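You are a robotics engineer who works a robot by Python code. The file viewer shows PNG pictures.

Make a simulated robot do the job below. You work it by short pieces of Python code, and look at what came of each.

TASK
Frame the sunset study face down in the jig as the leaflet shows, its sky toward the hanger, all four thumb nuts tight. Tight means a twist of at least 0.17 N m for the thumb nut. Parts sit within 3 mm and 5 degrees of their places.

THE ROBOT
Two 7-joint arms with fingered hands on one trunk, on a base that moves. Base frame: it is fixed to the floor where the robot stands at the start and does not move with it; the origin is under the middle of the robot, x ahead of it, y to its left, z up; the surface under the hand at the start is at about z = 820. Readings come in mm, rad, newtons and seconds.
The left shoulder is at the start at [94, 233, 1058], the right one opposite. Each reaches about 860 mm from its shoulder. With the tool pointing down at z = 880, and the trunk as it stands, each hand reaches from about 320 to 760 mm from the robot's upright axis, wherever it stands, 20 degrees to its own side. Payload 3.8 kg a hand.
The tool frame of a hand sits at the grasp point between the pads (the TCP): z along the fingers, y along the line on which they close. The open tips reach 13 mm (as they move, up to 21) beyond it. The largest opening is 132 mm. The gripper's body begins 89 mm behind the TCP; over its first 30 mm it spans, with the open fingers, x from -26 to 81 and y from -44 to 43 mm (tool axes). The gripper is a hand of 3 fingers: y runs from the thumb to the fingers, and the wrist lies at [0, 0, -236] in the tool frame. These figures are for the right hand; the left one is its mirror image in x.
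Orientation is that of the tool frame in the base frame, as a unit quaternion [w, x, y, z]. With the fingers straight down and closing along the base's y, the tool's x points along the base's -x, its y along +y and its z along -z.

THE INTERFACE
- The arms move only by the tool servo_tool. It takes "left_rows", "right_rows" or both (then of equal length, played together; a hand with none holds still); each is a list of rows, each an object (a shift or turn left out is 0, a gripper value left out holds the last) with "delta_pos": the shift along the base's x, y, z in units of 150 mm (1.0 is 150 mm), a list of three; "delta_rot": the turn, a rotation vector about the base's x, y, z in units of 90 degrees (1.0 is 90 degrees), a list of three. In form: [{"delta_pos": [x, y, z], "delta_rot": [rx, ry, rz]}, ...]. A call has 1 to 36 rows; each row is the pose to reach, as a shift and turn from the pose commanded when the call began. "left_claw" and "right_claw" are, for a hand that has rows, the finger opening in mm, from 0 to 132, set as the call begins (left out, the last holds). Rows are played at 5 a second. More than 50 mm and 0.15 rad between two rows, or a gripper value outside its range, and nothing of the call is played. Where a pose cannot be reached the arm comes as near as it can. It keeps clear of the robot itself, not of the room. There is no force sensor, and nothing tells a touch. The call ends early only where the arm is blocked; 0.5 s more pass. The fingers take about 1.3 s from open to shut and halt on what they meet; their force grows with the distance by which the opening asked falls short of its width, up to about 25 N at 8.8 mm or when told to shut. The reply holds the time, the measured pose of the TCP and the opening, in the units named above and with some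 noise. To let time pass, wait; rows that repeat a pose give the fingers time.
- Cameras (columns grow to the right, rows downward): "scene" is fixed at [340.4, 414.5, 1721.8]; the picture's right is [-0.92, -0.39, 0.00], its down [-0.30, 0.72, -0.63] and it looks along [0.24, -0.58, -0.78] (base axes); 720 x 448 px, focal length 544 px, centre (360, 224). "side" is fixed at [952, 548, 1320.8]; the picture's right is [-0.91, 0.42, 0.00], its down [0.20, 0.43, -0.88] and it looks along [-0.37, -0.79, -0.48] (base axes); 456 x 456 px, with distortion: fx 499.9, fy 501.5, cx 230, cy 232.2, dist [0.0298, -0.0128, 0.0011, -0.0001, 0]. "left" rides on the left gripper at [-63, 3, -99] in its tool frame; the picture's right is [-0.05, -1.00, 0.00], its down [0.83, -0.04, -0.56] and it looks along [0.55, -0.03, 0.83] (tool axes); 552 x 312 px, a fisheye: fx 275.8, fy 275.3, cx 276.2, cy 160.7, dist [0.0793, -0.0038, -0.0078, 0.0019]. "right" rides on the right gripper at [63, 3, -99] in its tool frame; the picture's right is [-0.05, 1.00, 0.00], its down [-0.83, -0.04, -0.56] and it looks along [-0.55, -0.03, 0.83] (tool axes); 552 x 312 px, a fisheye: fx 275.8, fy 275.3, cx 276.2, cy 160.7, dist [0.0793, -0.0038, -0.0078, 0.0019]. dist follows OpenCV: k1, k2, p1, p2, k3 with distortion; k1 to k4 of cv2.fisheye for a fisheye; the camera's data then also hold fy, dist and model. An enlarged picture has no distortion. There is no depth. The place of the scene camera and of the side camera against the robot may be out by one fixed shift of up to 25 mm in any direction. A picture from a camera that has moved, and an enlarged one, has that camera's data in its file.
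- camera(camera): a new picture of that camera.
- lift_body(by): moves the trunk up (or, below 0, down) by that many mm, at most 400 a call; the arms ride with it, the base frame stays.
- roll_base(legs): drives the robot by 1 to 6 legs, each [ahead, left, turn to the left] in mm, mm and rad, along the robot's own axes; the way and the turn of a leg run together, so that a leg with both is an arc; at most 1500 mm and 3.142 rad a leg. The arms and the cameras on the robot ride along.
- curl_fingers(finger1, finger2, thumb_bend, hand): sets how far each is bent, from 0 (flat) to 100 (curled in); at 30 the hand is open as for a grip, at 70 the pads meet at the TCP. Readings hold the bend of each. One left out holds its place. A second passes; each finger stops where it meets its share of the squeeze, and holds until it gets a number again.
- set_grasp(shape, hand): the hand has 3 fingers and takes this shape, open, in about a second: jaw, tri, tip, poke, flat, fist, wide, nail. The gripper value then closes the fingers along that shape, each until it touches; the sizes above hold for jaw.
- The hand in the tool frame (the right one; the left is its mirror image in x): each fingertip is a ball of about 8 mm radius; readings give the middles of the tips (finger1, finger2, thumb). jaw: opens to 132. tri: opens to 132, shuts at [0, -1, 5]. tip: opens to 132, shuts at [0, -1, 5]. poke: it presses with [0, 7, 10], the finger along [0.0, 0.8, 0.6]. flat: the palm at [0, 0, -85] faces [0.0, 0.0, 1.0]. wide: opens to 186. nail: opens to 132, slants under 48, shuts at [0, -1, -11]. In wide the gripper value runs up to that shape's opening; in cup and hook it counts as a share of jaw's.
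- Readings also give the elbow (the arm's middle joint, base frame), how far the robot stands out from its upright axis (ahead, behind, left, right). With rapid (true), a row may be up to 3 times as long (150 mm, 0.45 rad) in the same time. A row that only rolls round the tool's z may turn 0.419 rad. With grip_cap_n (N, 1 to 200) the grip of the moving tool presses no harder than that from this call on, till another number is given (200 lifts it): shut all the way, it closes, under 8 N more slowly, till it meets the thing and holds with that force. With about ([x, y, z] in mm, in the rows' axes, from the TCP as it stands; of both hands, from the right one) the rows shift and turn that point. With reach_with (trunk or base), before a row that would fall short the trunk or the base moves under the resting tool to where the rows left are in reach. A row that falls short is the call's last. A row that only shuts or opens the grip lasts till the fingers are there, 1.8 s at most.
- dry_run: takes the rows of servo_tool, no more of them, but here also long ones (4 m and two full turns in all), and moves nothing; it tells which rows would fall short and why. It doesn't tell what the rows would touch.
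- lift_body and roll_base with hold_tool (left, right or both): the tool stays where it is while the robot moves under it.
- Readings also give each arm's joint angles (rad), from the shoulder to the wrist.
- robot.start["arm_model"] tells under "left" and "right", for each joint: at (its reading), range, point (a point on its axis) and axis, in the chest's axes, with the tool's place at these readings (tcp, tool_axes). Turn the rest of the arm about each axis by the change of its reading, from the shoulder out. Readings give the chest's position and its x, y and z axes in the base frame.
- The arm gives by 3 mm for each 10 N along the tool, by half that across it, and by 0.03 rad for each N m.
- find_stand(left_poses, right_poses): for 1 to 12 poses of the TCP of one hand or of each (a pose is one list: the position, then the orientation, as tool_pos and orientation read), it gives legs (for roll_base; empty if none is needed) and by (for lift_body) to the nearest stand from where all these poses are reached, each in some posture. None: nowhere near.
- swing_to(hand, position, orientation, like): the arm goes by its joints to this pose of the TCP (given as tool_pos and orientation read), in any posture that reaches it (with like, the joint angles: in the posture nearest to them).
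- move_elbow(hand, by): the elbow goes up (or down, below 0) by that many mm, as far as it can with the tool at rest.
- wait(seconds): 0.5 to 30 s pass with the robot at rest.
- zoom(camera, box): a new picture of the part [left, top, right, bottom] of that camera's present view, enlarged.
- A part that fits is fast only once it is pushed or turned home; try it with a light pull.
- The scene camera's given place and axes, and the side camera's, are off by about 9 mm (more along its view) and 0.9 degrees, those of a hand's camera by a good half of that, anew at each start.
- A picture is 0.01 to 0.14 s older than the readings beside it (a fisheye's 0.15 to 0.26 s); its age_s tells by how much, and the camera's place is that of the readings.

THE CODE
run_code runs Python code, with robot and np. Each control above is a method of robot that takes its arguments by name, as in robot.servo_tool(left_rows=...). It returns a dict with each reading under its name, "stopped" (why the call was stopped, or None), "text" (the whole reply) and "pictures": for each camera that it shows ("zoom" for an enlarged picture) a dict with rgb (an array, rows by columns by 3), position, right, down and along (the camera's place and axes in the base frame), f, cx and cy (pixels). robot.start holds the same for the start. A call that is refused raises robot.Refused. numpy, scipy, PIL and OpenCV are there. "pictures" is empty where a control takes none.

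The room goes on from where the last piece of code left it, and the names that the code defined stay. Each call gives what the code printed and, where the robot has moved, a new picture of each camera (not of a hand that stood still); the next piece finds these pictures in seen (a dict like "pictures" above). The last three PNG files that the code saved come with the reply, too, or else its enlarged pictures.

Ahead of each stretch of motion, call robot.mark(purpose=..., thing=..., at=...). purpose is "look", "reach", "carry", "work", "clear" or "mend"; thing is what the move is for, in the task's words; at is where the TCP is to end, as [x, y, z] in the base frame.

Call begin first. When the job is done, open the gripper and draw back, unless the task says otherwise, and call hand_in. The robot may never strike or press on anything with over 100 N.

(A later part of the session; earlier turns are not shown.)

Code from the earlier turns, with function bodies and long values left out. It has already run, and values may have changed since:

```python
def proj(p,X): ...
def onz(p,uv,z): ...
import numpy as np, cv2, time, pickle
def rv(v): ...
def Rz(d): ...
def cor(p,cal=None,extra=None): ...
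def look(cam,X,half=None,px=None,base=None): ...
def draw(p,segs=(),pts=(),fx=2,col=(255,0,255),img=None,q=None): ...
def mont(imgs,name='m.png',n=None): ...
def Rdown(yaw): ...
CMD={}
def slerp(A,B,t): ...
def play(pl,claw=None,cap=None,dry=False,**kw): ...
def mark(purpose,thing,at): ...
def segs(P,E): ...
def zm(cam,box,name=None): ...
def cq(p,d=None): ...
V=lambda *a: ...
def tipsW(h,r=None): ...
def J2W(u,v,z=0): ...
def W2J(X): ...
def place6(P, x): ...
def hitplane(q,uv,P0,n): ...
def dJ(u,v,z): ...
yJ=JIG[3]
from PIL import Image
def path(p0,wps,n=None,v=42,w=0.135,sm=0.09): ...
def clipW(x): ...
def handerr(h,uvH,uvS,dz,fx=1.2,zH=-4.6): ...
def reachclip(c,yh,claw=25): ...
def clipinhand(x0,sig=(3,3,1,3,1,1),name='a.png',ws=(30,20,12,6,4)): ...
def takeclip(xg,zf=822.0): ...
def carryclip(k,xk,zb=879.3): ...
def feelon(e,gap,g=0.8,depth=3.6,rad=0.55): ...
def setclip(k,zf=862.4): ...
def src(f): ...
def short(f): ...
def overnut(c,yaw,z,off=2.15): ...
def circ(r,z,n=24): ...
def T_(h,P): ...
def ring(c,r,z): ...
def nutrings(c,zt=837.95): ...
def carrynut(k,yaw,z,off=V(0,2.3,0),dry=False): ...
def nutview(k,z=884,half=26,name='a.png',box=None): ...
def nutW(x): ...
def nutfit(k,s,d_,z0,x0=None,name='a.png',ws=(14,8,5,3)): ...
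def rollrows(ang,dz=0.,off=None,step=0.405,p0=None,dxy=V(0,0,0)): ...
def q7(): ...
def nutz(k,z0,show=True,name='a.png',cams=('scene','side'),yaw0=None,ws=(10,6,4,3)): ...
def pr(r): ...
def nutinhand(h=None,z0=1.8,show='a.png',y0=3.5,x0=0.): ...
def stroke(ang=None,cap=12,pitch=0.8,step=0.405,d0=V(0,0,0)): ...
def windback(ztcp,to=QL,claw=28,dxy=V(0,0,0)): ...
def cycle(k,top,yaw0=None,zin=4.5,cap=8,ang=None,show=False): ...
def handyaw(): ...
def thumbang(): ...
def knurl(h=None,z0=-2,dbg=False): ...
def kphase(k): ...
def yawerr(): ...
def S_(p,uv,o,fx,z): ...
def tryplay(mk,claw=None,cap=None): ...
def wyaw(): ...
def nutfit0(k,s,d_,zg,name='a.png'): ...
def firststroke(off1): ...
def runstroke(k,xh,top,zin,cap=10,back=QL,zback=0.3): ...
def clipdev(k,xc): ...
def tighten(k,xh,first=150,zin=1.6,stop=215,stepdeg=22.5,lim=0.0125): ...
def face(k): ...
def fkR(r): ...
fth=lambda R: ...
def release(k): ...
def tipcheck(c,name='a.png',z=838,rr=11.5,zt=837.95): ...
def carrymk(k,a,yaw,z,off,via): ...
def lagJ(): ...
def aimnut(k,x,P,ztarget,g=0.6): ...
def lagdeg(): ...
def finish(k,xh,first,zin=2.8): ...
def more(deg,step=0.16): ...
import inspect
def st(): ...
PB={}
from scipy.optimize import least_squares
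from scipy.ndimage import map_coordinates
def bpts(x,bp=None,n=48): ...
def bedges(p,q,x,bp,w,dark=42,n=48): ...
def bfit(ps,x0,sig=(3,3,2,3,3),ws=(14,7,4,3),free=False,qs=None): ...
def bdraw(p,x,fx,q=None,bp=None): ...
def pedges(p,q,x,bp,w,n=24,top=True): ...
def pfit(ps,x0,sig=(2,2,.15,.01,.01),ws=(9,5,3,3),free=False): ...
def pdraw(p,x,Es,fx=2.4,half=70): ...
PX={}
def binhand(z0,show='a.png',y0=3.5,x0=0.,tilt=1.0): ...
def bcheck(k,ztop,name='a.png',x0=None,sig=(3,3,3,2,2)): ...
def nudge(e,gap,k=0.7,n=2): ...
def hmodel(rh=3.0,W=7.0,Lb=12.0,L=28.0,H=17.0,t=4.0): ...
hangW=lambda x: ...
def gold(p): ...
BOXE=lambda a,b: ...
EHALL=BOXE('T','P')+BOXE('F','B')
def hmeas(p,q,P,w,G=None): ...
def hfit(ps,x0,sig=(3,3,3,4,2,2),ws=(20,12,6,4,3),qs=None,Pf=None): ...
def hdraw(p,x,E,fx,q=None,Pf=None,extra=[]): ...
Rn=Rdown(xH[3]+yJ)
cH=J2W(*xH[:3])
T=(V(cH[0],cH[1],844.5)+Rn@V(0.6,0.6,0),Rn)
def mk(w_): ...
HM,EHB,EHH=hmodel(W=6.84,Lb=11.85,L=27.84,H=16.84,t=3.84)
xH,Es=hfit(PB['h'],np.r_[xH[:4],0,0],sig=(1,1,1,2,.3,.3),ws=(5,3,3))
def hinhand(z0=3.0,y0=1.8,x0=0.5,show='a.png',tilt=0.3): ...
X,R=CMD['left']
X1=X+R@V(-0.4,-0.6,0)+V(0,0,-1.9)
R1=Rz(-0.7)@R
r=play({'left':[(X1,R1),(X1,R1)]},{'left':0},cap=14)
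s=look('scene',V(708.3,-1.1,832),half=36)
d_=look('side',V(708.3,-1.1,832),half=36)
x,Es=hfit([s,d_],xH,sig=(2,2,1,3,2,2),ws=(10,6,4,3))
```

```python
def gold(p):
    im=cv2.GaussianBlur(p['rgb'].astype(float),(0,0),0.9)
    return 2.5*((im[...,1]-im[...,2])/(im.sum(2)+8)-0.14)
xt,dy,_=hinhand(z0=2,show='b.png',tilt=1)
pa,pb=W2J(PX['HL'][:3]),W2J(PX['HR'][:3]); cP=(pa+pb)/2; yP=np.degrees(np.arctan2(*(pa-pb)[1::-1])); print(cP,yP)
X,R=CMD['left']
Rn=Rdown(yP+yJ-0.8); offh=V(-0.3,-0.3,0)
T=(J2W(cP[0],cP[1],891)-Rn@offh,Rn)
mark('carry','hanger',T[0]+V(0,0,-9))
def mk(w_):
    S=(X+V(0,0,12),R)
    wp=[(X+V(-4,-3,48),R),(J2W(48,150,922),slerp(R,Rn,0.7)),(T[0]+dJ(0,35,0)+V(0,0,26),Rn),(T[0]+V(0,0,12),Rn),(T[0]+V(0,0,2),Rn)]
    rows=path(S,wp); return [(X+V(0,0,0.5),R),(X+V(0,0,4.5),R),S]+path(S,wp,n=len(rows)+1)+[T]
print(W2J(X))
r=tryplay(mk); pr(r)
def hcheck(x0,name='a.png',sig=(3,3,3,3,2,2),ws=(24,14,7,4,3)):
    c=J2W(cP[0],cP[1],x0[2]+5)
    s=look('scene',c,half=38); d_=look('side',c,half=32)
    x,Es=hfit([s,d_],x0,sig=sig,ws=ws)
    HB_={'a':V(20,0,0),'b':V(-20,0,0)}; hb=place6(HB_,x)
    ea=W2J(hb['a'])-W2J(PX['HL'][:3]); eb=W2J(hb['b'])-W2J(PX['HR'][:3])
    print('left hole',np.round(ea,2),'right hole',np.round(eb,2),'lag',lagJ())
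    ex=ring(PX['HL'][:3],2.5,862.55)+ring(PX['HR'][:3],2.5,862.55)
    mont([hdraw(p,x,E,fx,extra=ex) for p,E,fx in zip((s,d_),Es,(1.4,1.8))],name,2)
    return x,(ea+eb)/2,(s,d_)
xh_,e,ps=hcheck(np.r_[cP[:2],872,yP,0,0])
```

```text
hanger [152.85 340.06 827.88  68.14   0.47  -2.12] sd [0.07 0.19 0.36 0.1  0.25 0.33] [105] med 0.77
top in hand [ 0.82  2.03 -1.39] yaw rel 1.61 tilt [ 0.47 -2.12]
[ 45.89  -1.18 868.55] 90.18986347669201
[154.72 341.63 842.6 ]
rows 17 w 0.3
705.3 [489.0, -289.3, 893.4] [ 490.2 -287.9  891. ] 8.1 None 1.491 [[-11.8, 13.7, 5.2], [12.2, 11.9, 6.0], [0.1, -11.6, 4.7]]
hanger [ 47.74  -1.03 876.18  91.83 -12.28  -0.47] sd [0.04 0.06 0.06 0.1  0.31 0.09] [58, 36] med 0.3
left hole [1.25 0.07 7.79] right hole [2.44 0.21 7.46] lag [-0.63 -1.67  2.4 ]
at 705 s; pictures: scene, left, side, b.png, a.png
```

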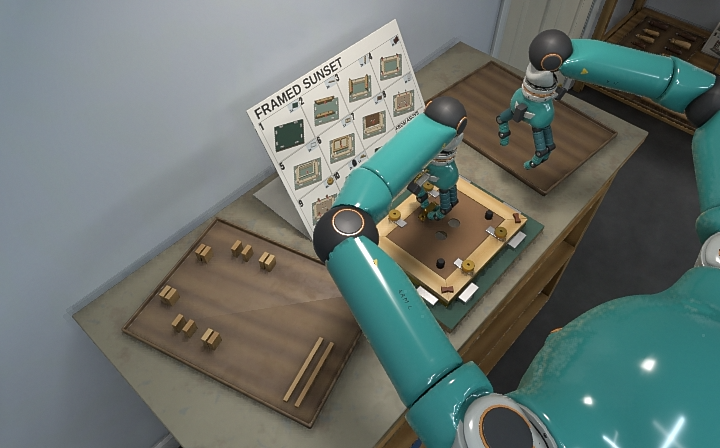

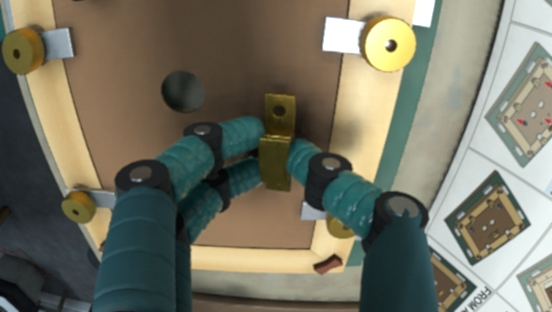

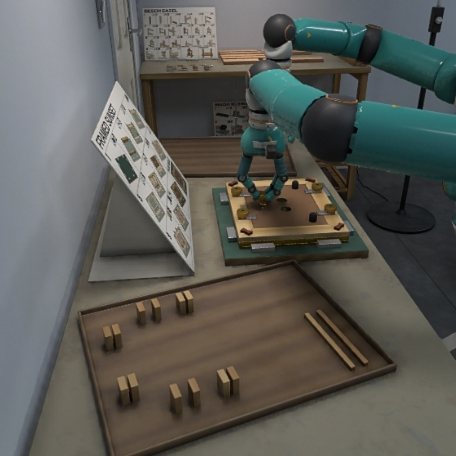

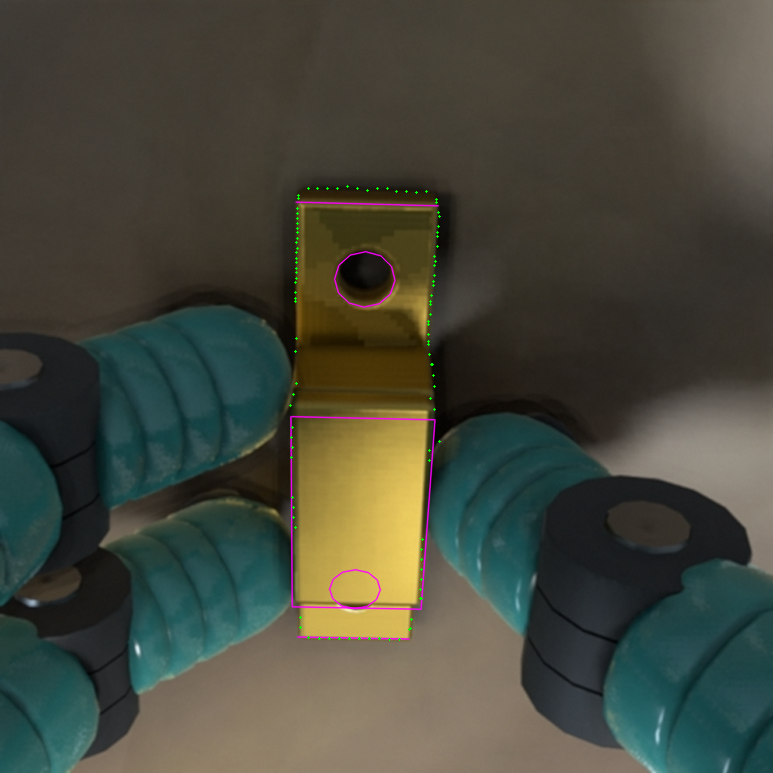

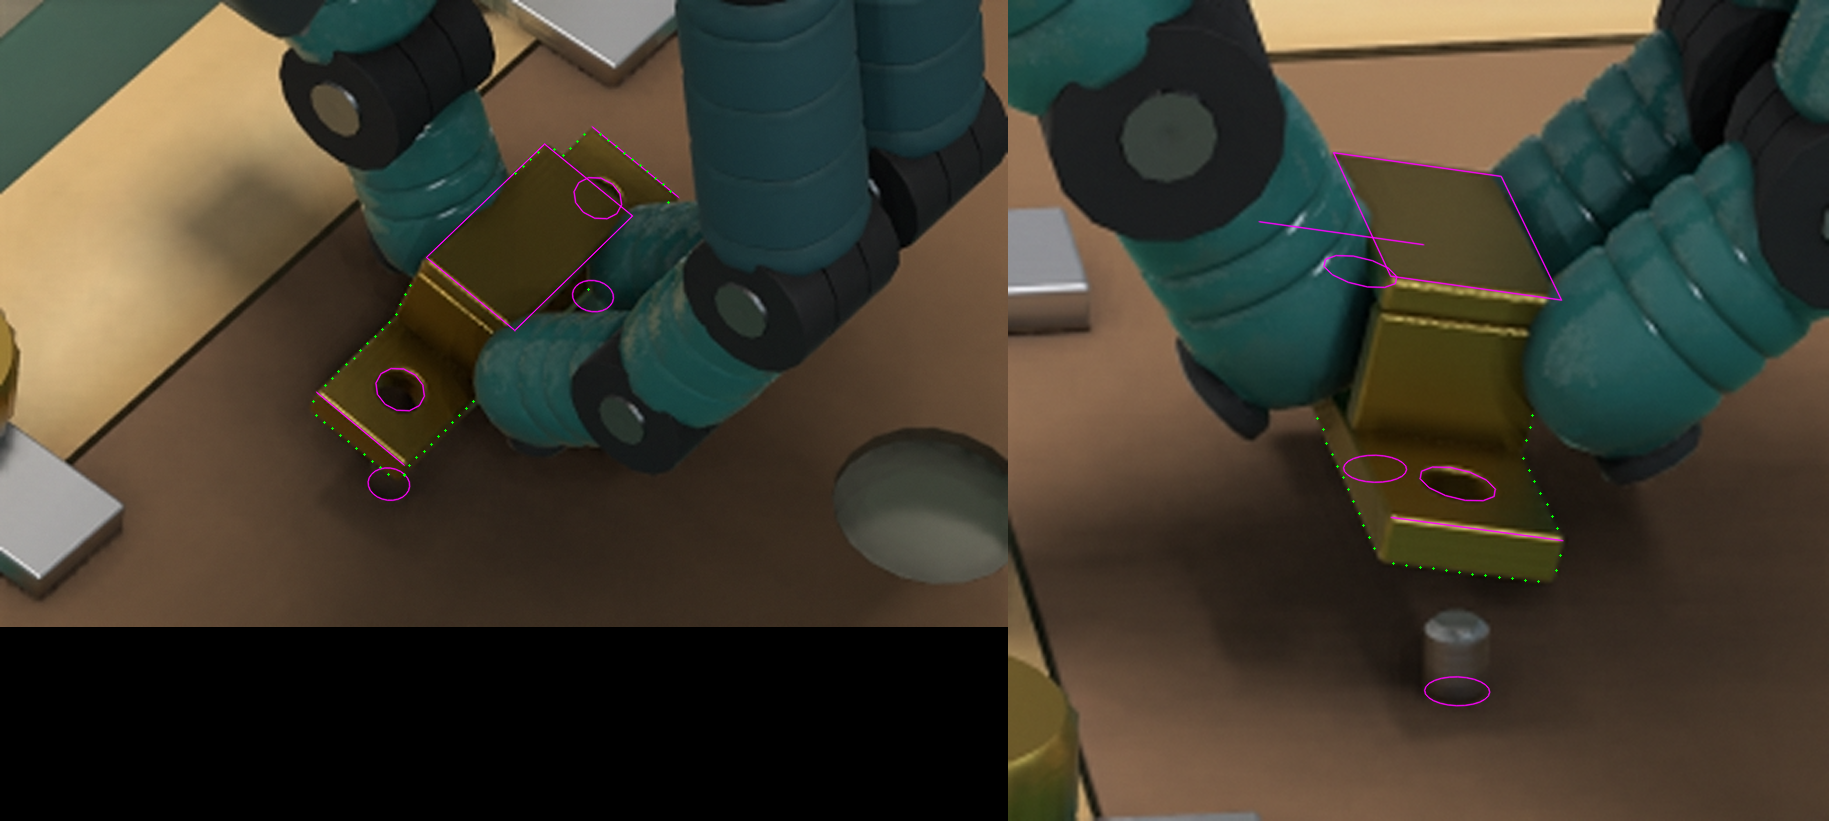

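```python
s,d_=ps; qd_=cq(d_)
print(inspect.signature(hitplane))
def onv(q,uv,v):
    a=W2J(onz(q,uv,850)); b=W2J(onz(q,uv,900)); t=(v-a[1])/(b[1]-a[1]); return a+(b-a)*t
print('thumb nail',onv(qd_,(np.array([1253,439])-(1008,0))/1.8,3.0))
print('finger nail',onv(qd_,(np.array([1630,486])-(1008,0))/1.8,15.5))
print(W2J(CMD['left'][0]), [W2J(t) for t in tipsW('left')])
xh_,e,ps=hcheck(xh_,sig=(3,3,3,3,8,3),ws=(6,4,3))
xt,dy,_=hinhand(z0=0,show='b.png',tilt=8)
```

```text
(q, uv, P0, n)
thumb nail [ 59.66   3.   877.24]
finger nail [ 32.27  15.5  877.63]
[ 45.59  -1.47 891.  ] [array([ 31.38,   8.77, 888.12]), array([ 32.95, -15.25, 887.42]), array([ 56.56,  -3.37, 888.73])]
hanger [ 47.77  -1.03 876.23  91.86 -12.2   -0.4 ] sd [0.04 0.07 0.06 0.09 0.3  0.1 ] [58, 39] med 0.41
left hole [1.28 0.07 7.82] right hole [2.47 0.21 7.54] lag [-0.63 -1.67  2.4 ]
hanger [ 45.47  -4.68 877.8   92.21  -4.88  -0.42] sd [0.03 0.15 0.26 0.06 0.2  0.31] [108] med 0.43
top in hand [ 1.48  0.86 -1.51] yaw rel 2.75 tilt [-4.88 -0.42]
at 705 s; pictures: a.png, b.png
```

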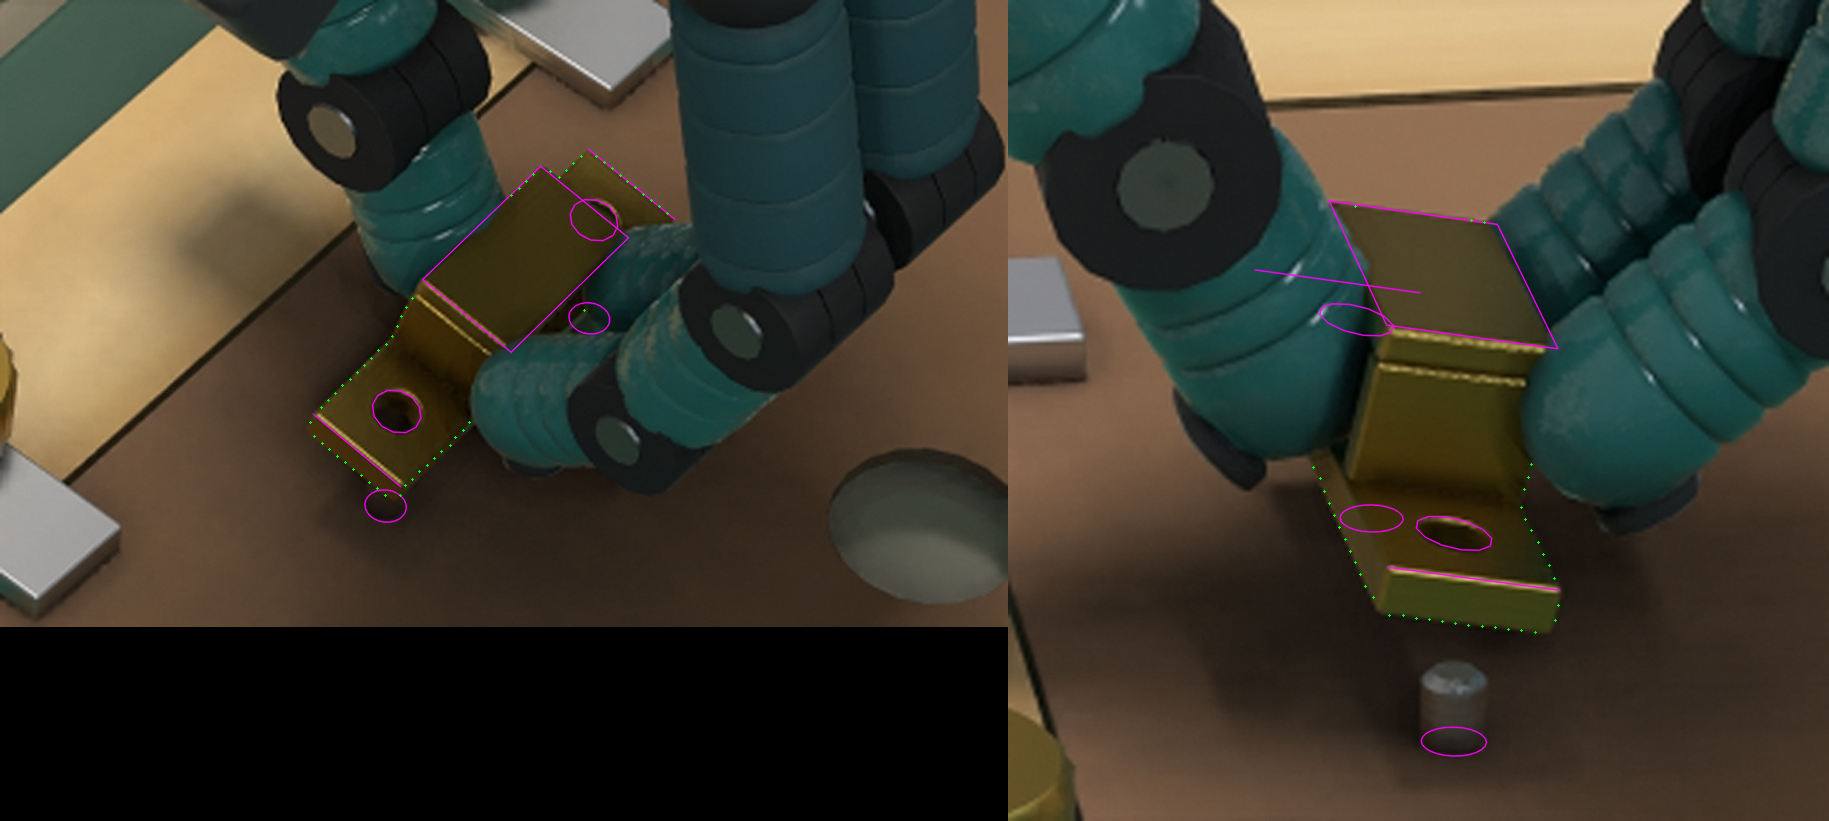

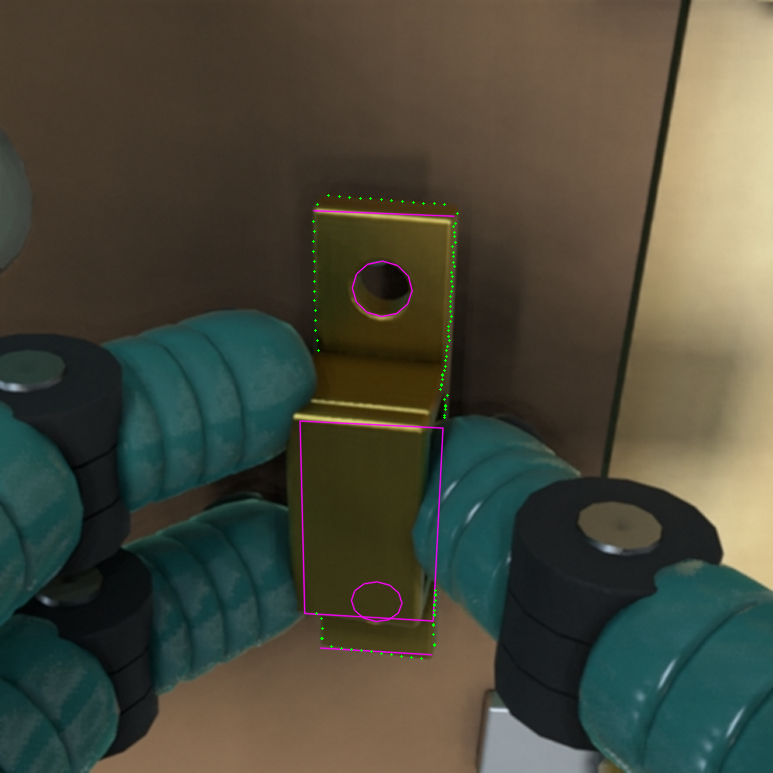

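```python
X,R=CMD['left']
C=J2W(*xh_[:3])-dJ(*(0.6*lagJ()))
vv=dJ(0,1,0)
def turned(t,ang,yaw,d):
    Q=Rz(yaw*t)@rv(vv*np.radians(ang*t)); return (C+Q@(X-C)+d*t,Q@R)
d=dJ(-2.1,-0.8,-3.5)
rows=[turned(t,9.5,-1.65,d) for t in (0.15,0.45,0.78,0.95,1)]
r=play({'left':rows}); pr(r)
xh_,e,ps=hcheck(np.r_[cP[:2],871.3,yP,-2.7,0],sig=(3,3,3,3,6,3))
```

```text
706.6 [489.2, -289.4, 888.7] [ 490.4 -288.9  887.7] 8.1 None 1.323 [[-11.8, 13.7, 5.2], [12.2, 11.9, 6.0], [0.1, -11.6, 4.7]]
hanger [ 45.19  -2.72 872.02  90.11  -1.42  -0.69] sd [0.08 0.08 0.05 0.19 0.37 0.09] [49, 37] med 0.38
left hole [-0.67 -1.6   3.71] right hole [-0.72 -1.48  3.22] lag [-0.98 -0.89  1.  ]
at 707 s; pictures: scene, left, side, a.png
```

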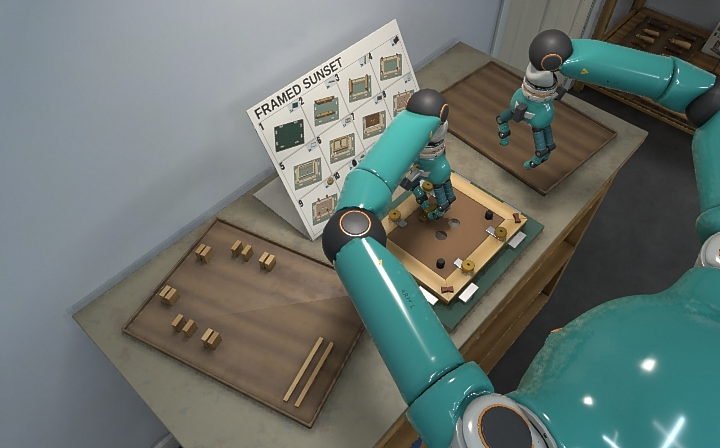

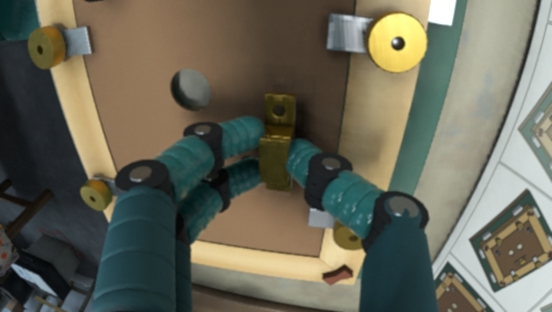

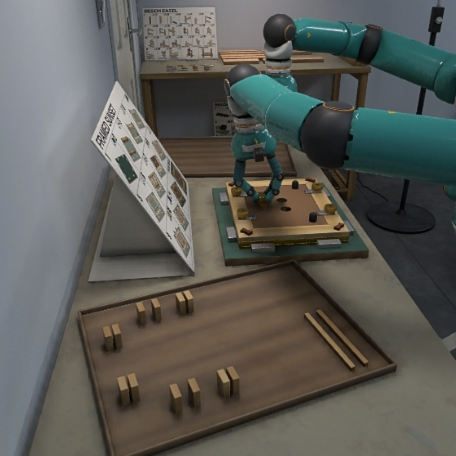

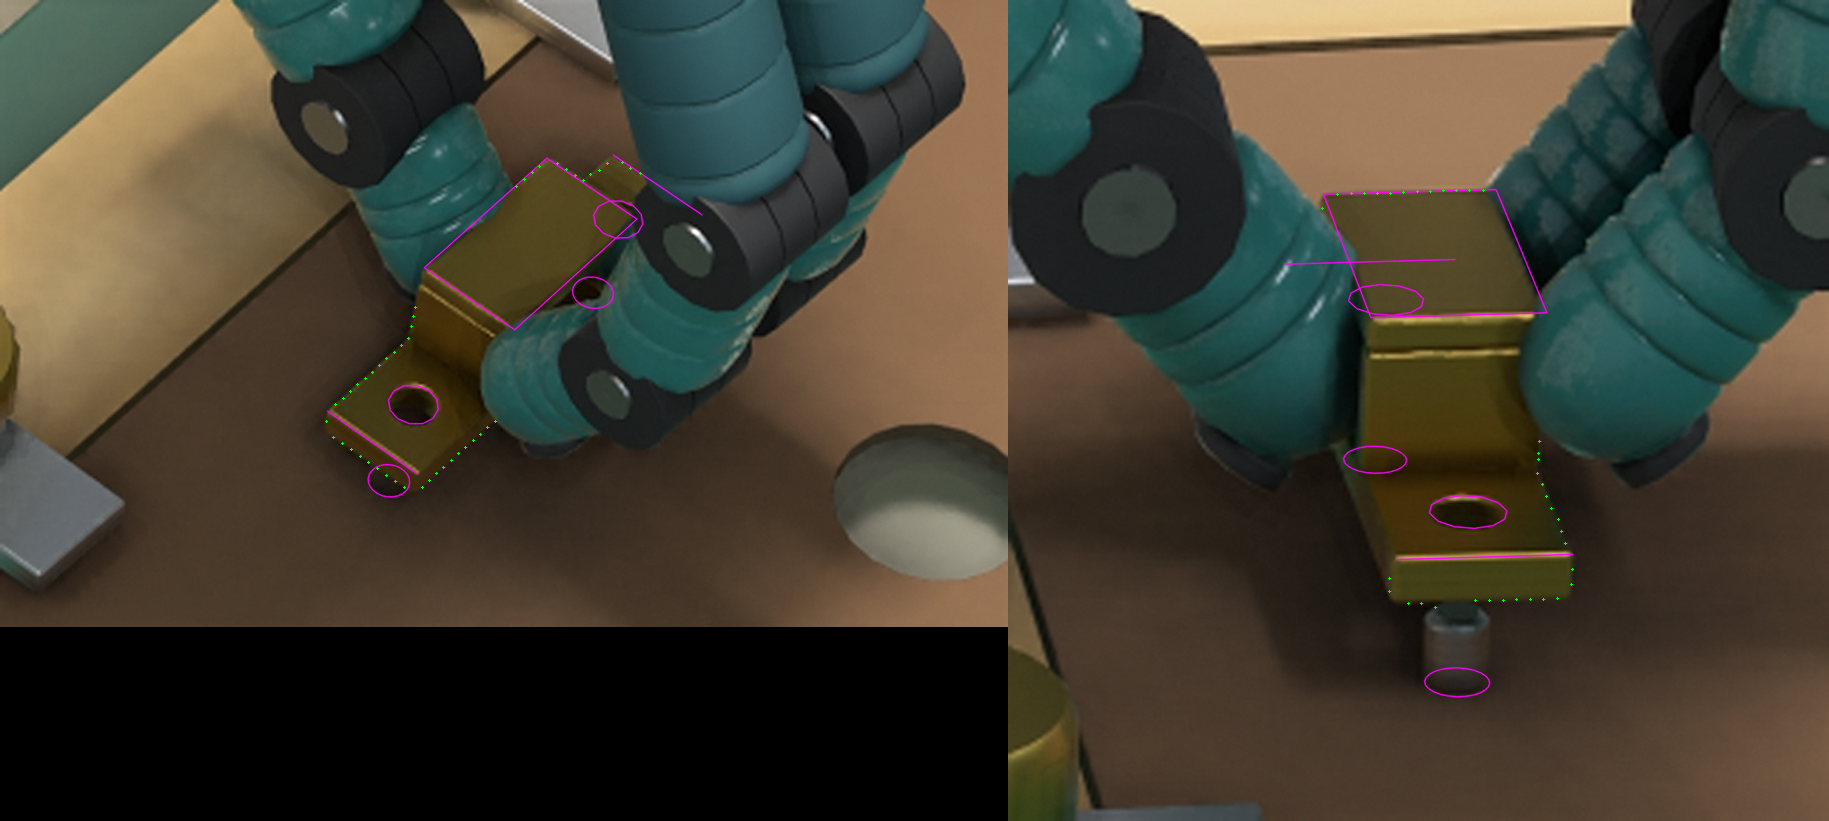

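```python
X,R=CMD['left']
d=dJ(0.55,1.4,-2.2)
r=play({'left':[(X+d*t,R) for t in (0.6,1,1)]}); pr(r)
xh_,e,ps=hcheck(np.r_[cP[:2],869.7,yP,-1.4,-0.6],sig=(3,3,3,3,6,3),ws=(14,7,4,3))
```

```text
707.3 [491.1, -288.2, 885.9] [ 491.4 -287.8  885.5] 8.1 None 1.319 [[-11.8, 13.7, 5.2], [12.2, 11.9, 6.0], [0.1, -11.6, 4.7]]
hanger [ 46.8   -1.66 869.55  90.37  -1.59  -0.59] sd [0.05 0.07 0.05 0.11 0.33 0.09] [50, 44] med 0.34
left hole [ 0.84 -0.54  1.2 ] right hole [ 0.97 -0.43  0.79] lag [-0.14 -0.52  0.4 ]
at 707 s; pictures: scene, side, a.png
```

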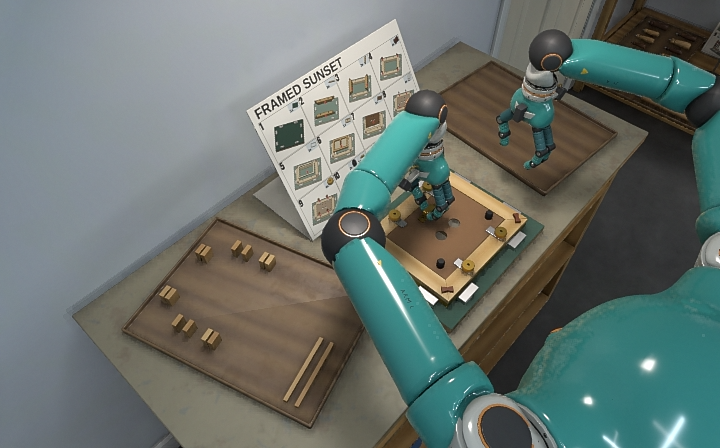

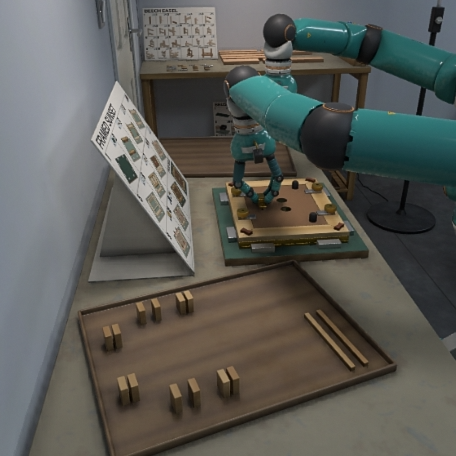

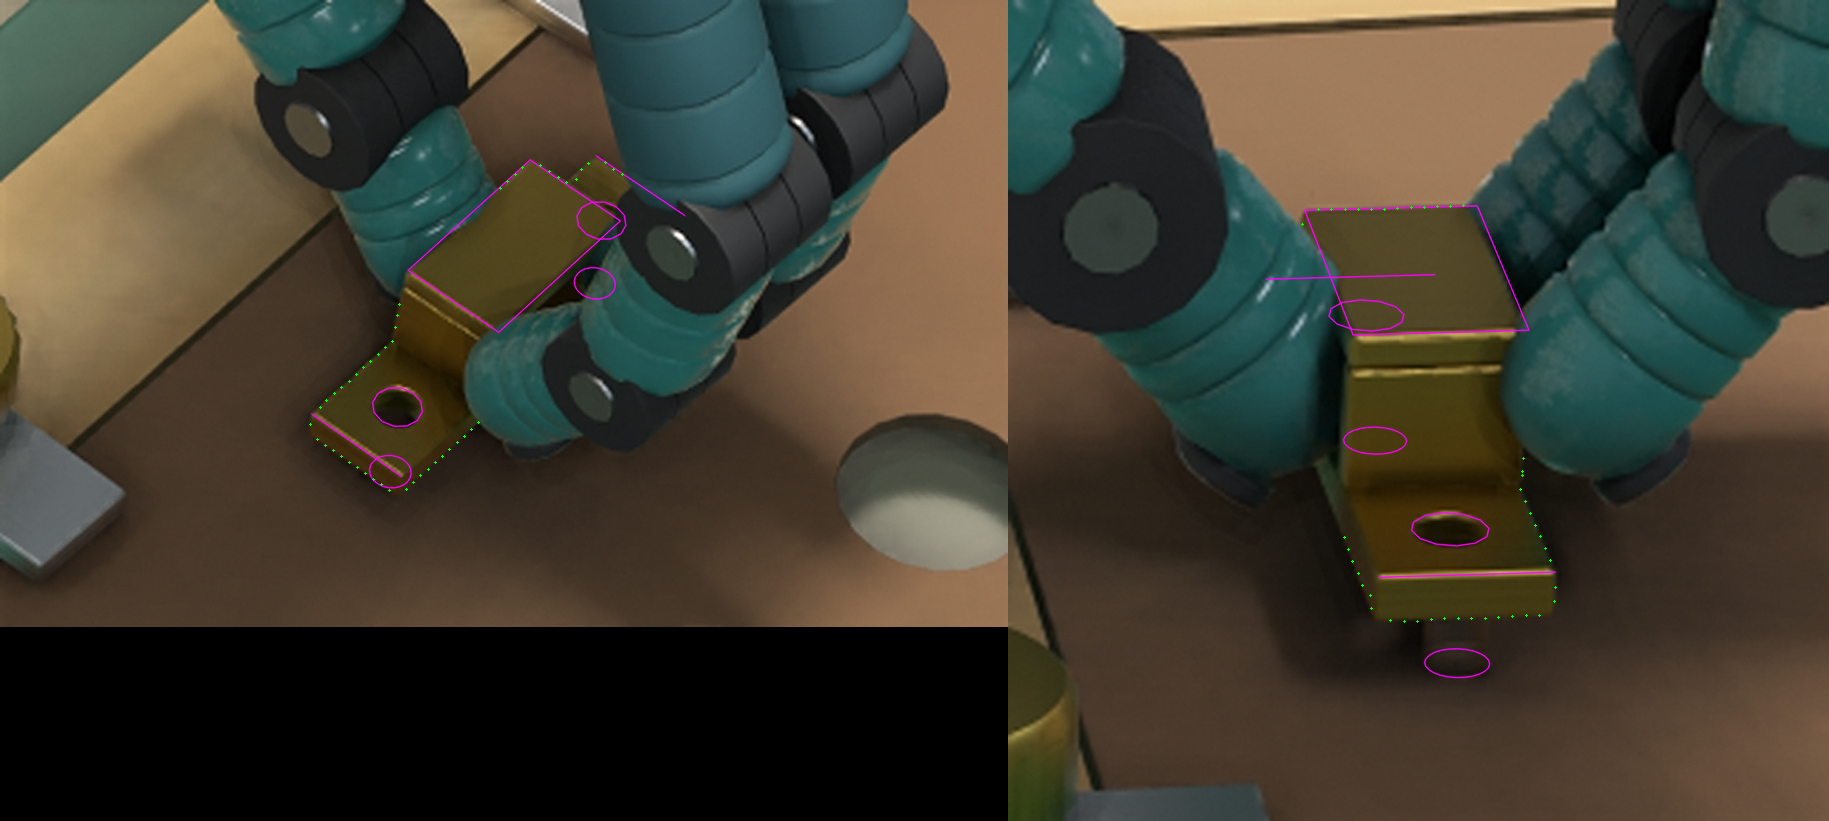

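```python
X,R=CMD['left']
d=dJ(-0.75,0.45,0)
r=play({'left':[(X+d+V(0,0,-z),R) for z in (0.3,1.4,2.8,4.2)]}); pr(r)
xh_,e,ps=hcheck(np.r_[cP[:2],865.8,yP,-1.4,-0.6],sig=(3,3,3,3,6,3),ws=(24,14,7,4,3))
```

```text
708.5 [490.8, -286.4, 882.5] [ 490.9 -287.1  881.3] 8.1 None 1.326 [[-11.8, 13.7, 5.2], [12.3, 10.4, 5.3], [0.1, -11.6, 4.7]]
hanger [ 45.73  -0.56 865.7   90.33  -1.2    0.14] sd [0.05 0.06 0.04 0.12 0.32 0.1 ] [48, 46] med 0.25
left hole [-0.21  0.56 -2.9 ] right hole [-0.11  0.68 -2.8 ] lag [-0.28  0.62  1.2 ]
at 708 s; pictures: scene, left, side, a.png
```

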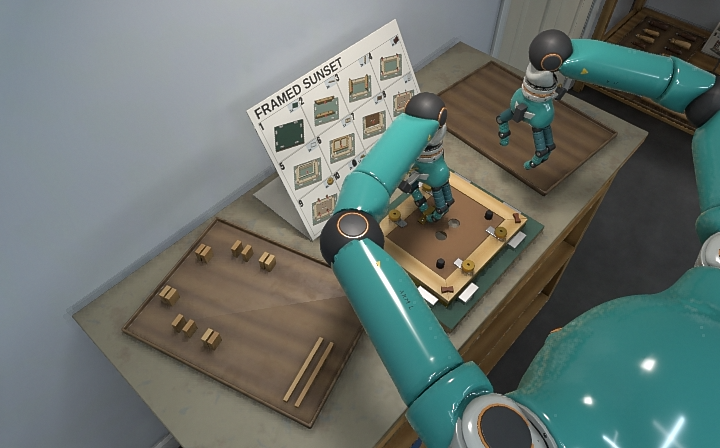

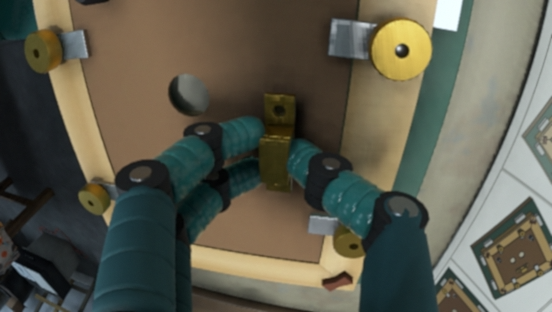

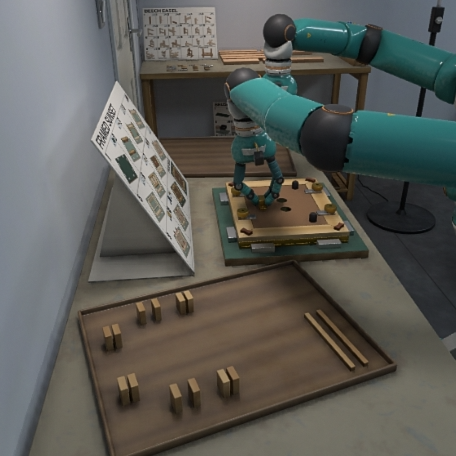

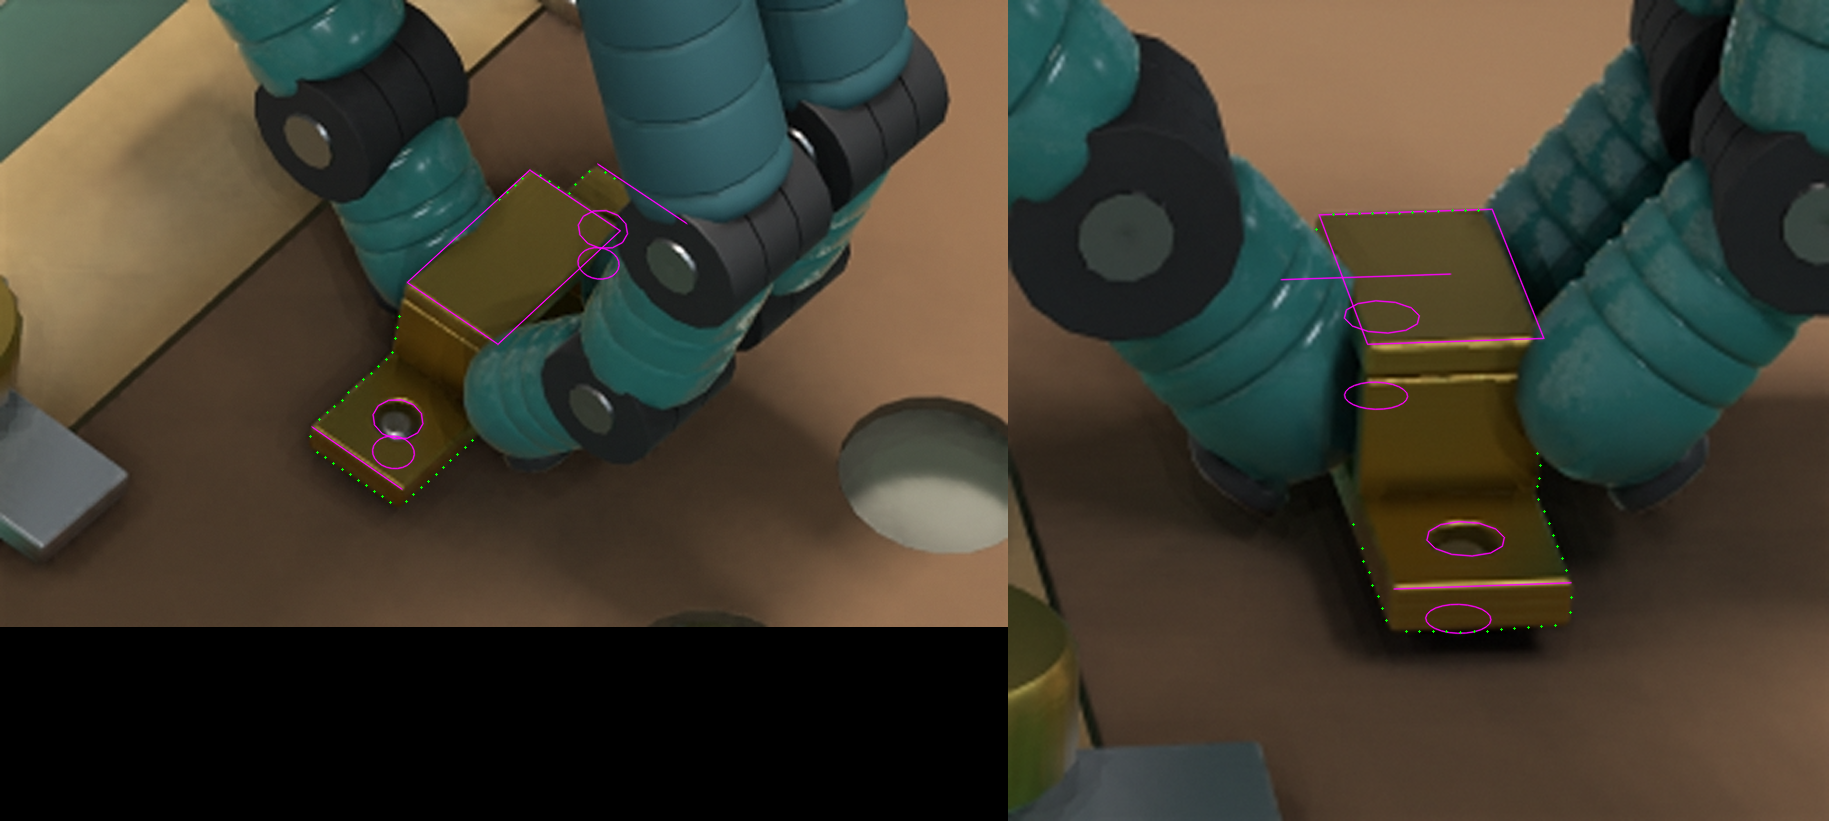

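```python
X,R=CMD['left']
mark('work','hanger',X+V(0,0,-4))
d=dJ(0.1,-0.4,0)
r=play({'left':[(X+d+V(0,0,-z),R) for z in (1.6,3.2,4.6,5.8)]}); pr(r)
xh_,e,ps=hcheck(np.r_[cP[:2],863,yP,-0.5,0],sig=(3,3,3,3,6,3),ws=(24,14,7,4,3))
```

```text
709.6 [491.1, -288.6, 878.3] [ 490.8 -287.5  875.5] 8.5 None 1.325 [[-11.8, 13.7, 5.2], [11.5, 12.6, 5.1], [0.1, -11.6, 4.7]]
hanger [ 45.86  -0.7  861.97  90.4    0.09   0.16] sd [0.04 0.07 0.04 0.09 0.34 0.09] [48, 45] med 0.29
left hole [-0.11  0.42 -6.63] right hole [ 0.04  0.54 -6.52] lag [ 0.64 -0.95  2.8 ]
at 710 s; pictures: scene, left, side, a.png
```

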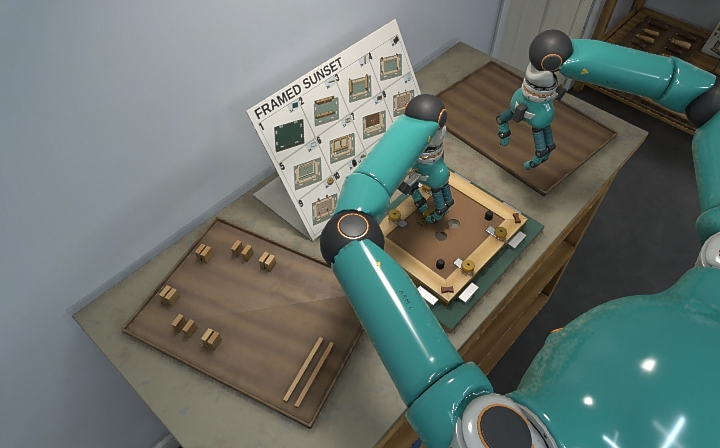

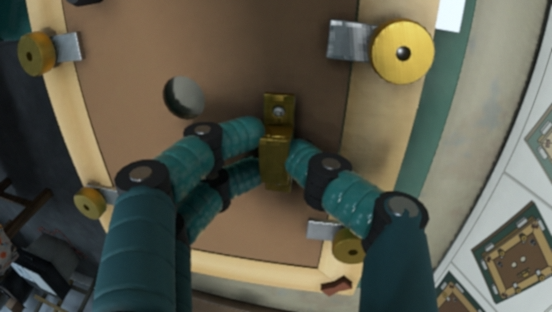

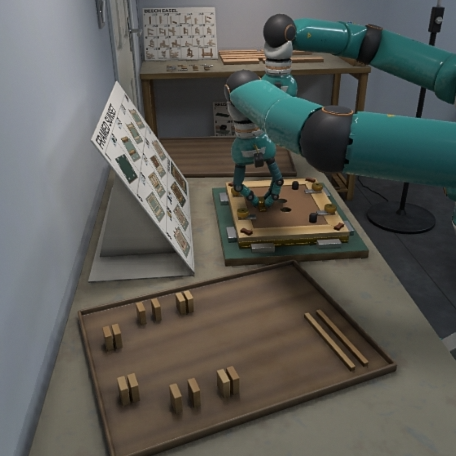

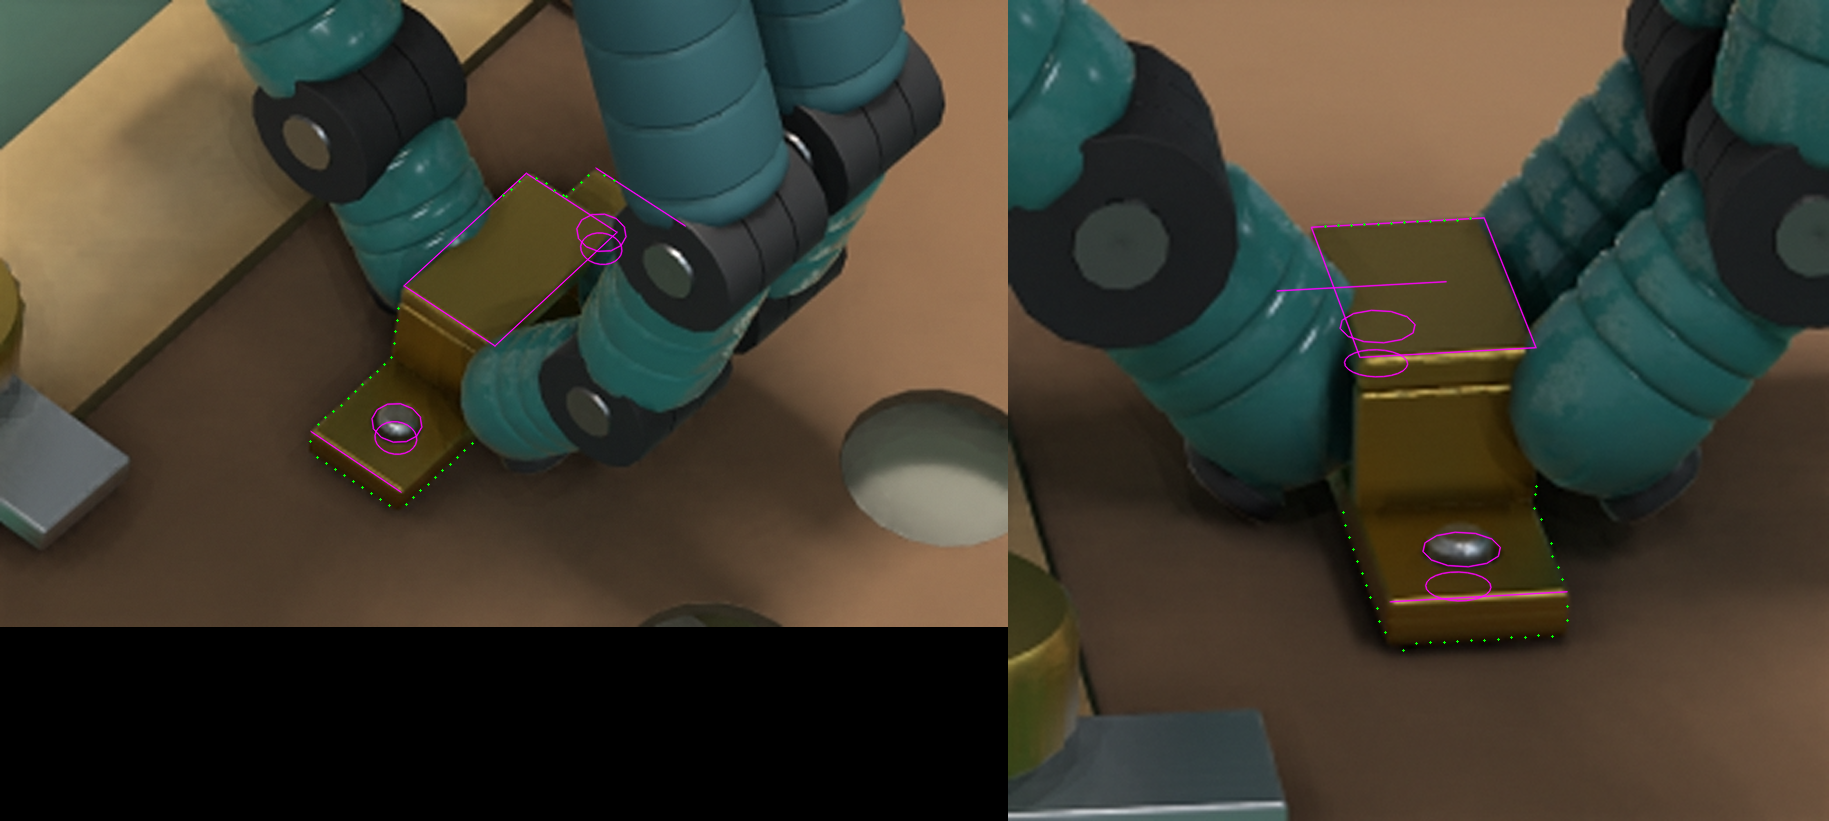

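```python
c=J2W(46,19,866)
s=look('scene',c,half=14); d_=look('side',c,half=14)
ex=ring(PX['HL'][:3],2.5,862.55)+ring(PX['HL'][:3],1.7,868.55)
s2=look('scene',J2W(0,0,866),half=130); d2=look('side',J2W(0,0,866),half=130)
h=zm('left',[235,70,325,160])
mont([draw(s,ex,fx=1.3,q=cq(s)),draw(d_,ex,fx=1.7,q=cq(d_))],'a.png',2)
mont([draw(s2,[],fx=1.4,q=cq(s2)),draw(d2,[],fx=1.8,q=cq(d2))],'b.png',2)
Image.fromarray(h['rgb']).save('c.png')
for k in ('BL','BR'):
    c=np.r_[PX[k][:2],870]; x,bp,Es=bfit([look('scene',c,half=30),look('side',c,half=30)],np.r_[PX[k][:2],879.6,0,0],ws=(14,7,4,3))
```

```text
bumper [ 430.27 -178.91  878.4    -0.02   -0.02] [81, 105] 
bumper [ 375.19 -333.76  878.34    0.1     0.04] [83, 95]
at 710 s; pictures: a.png, b.png, c.png
```

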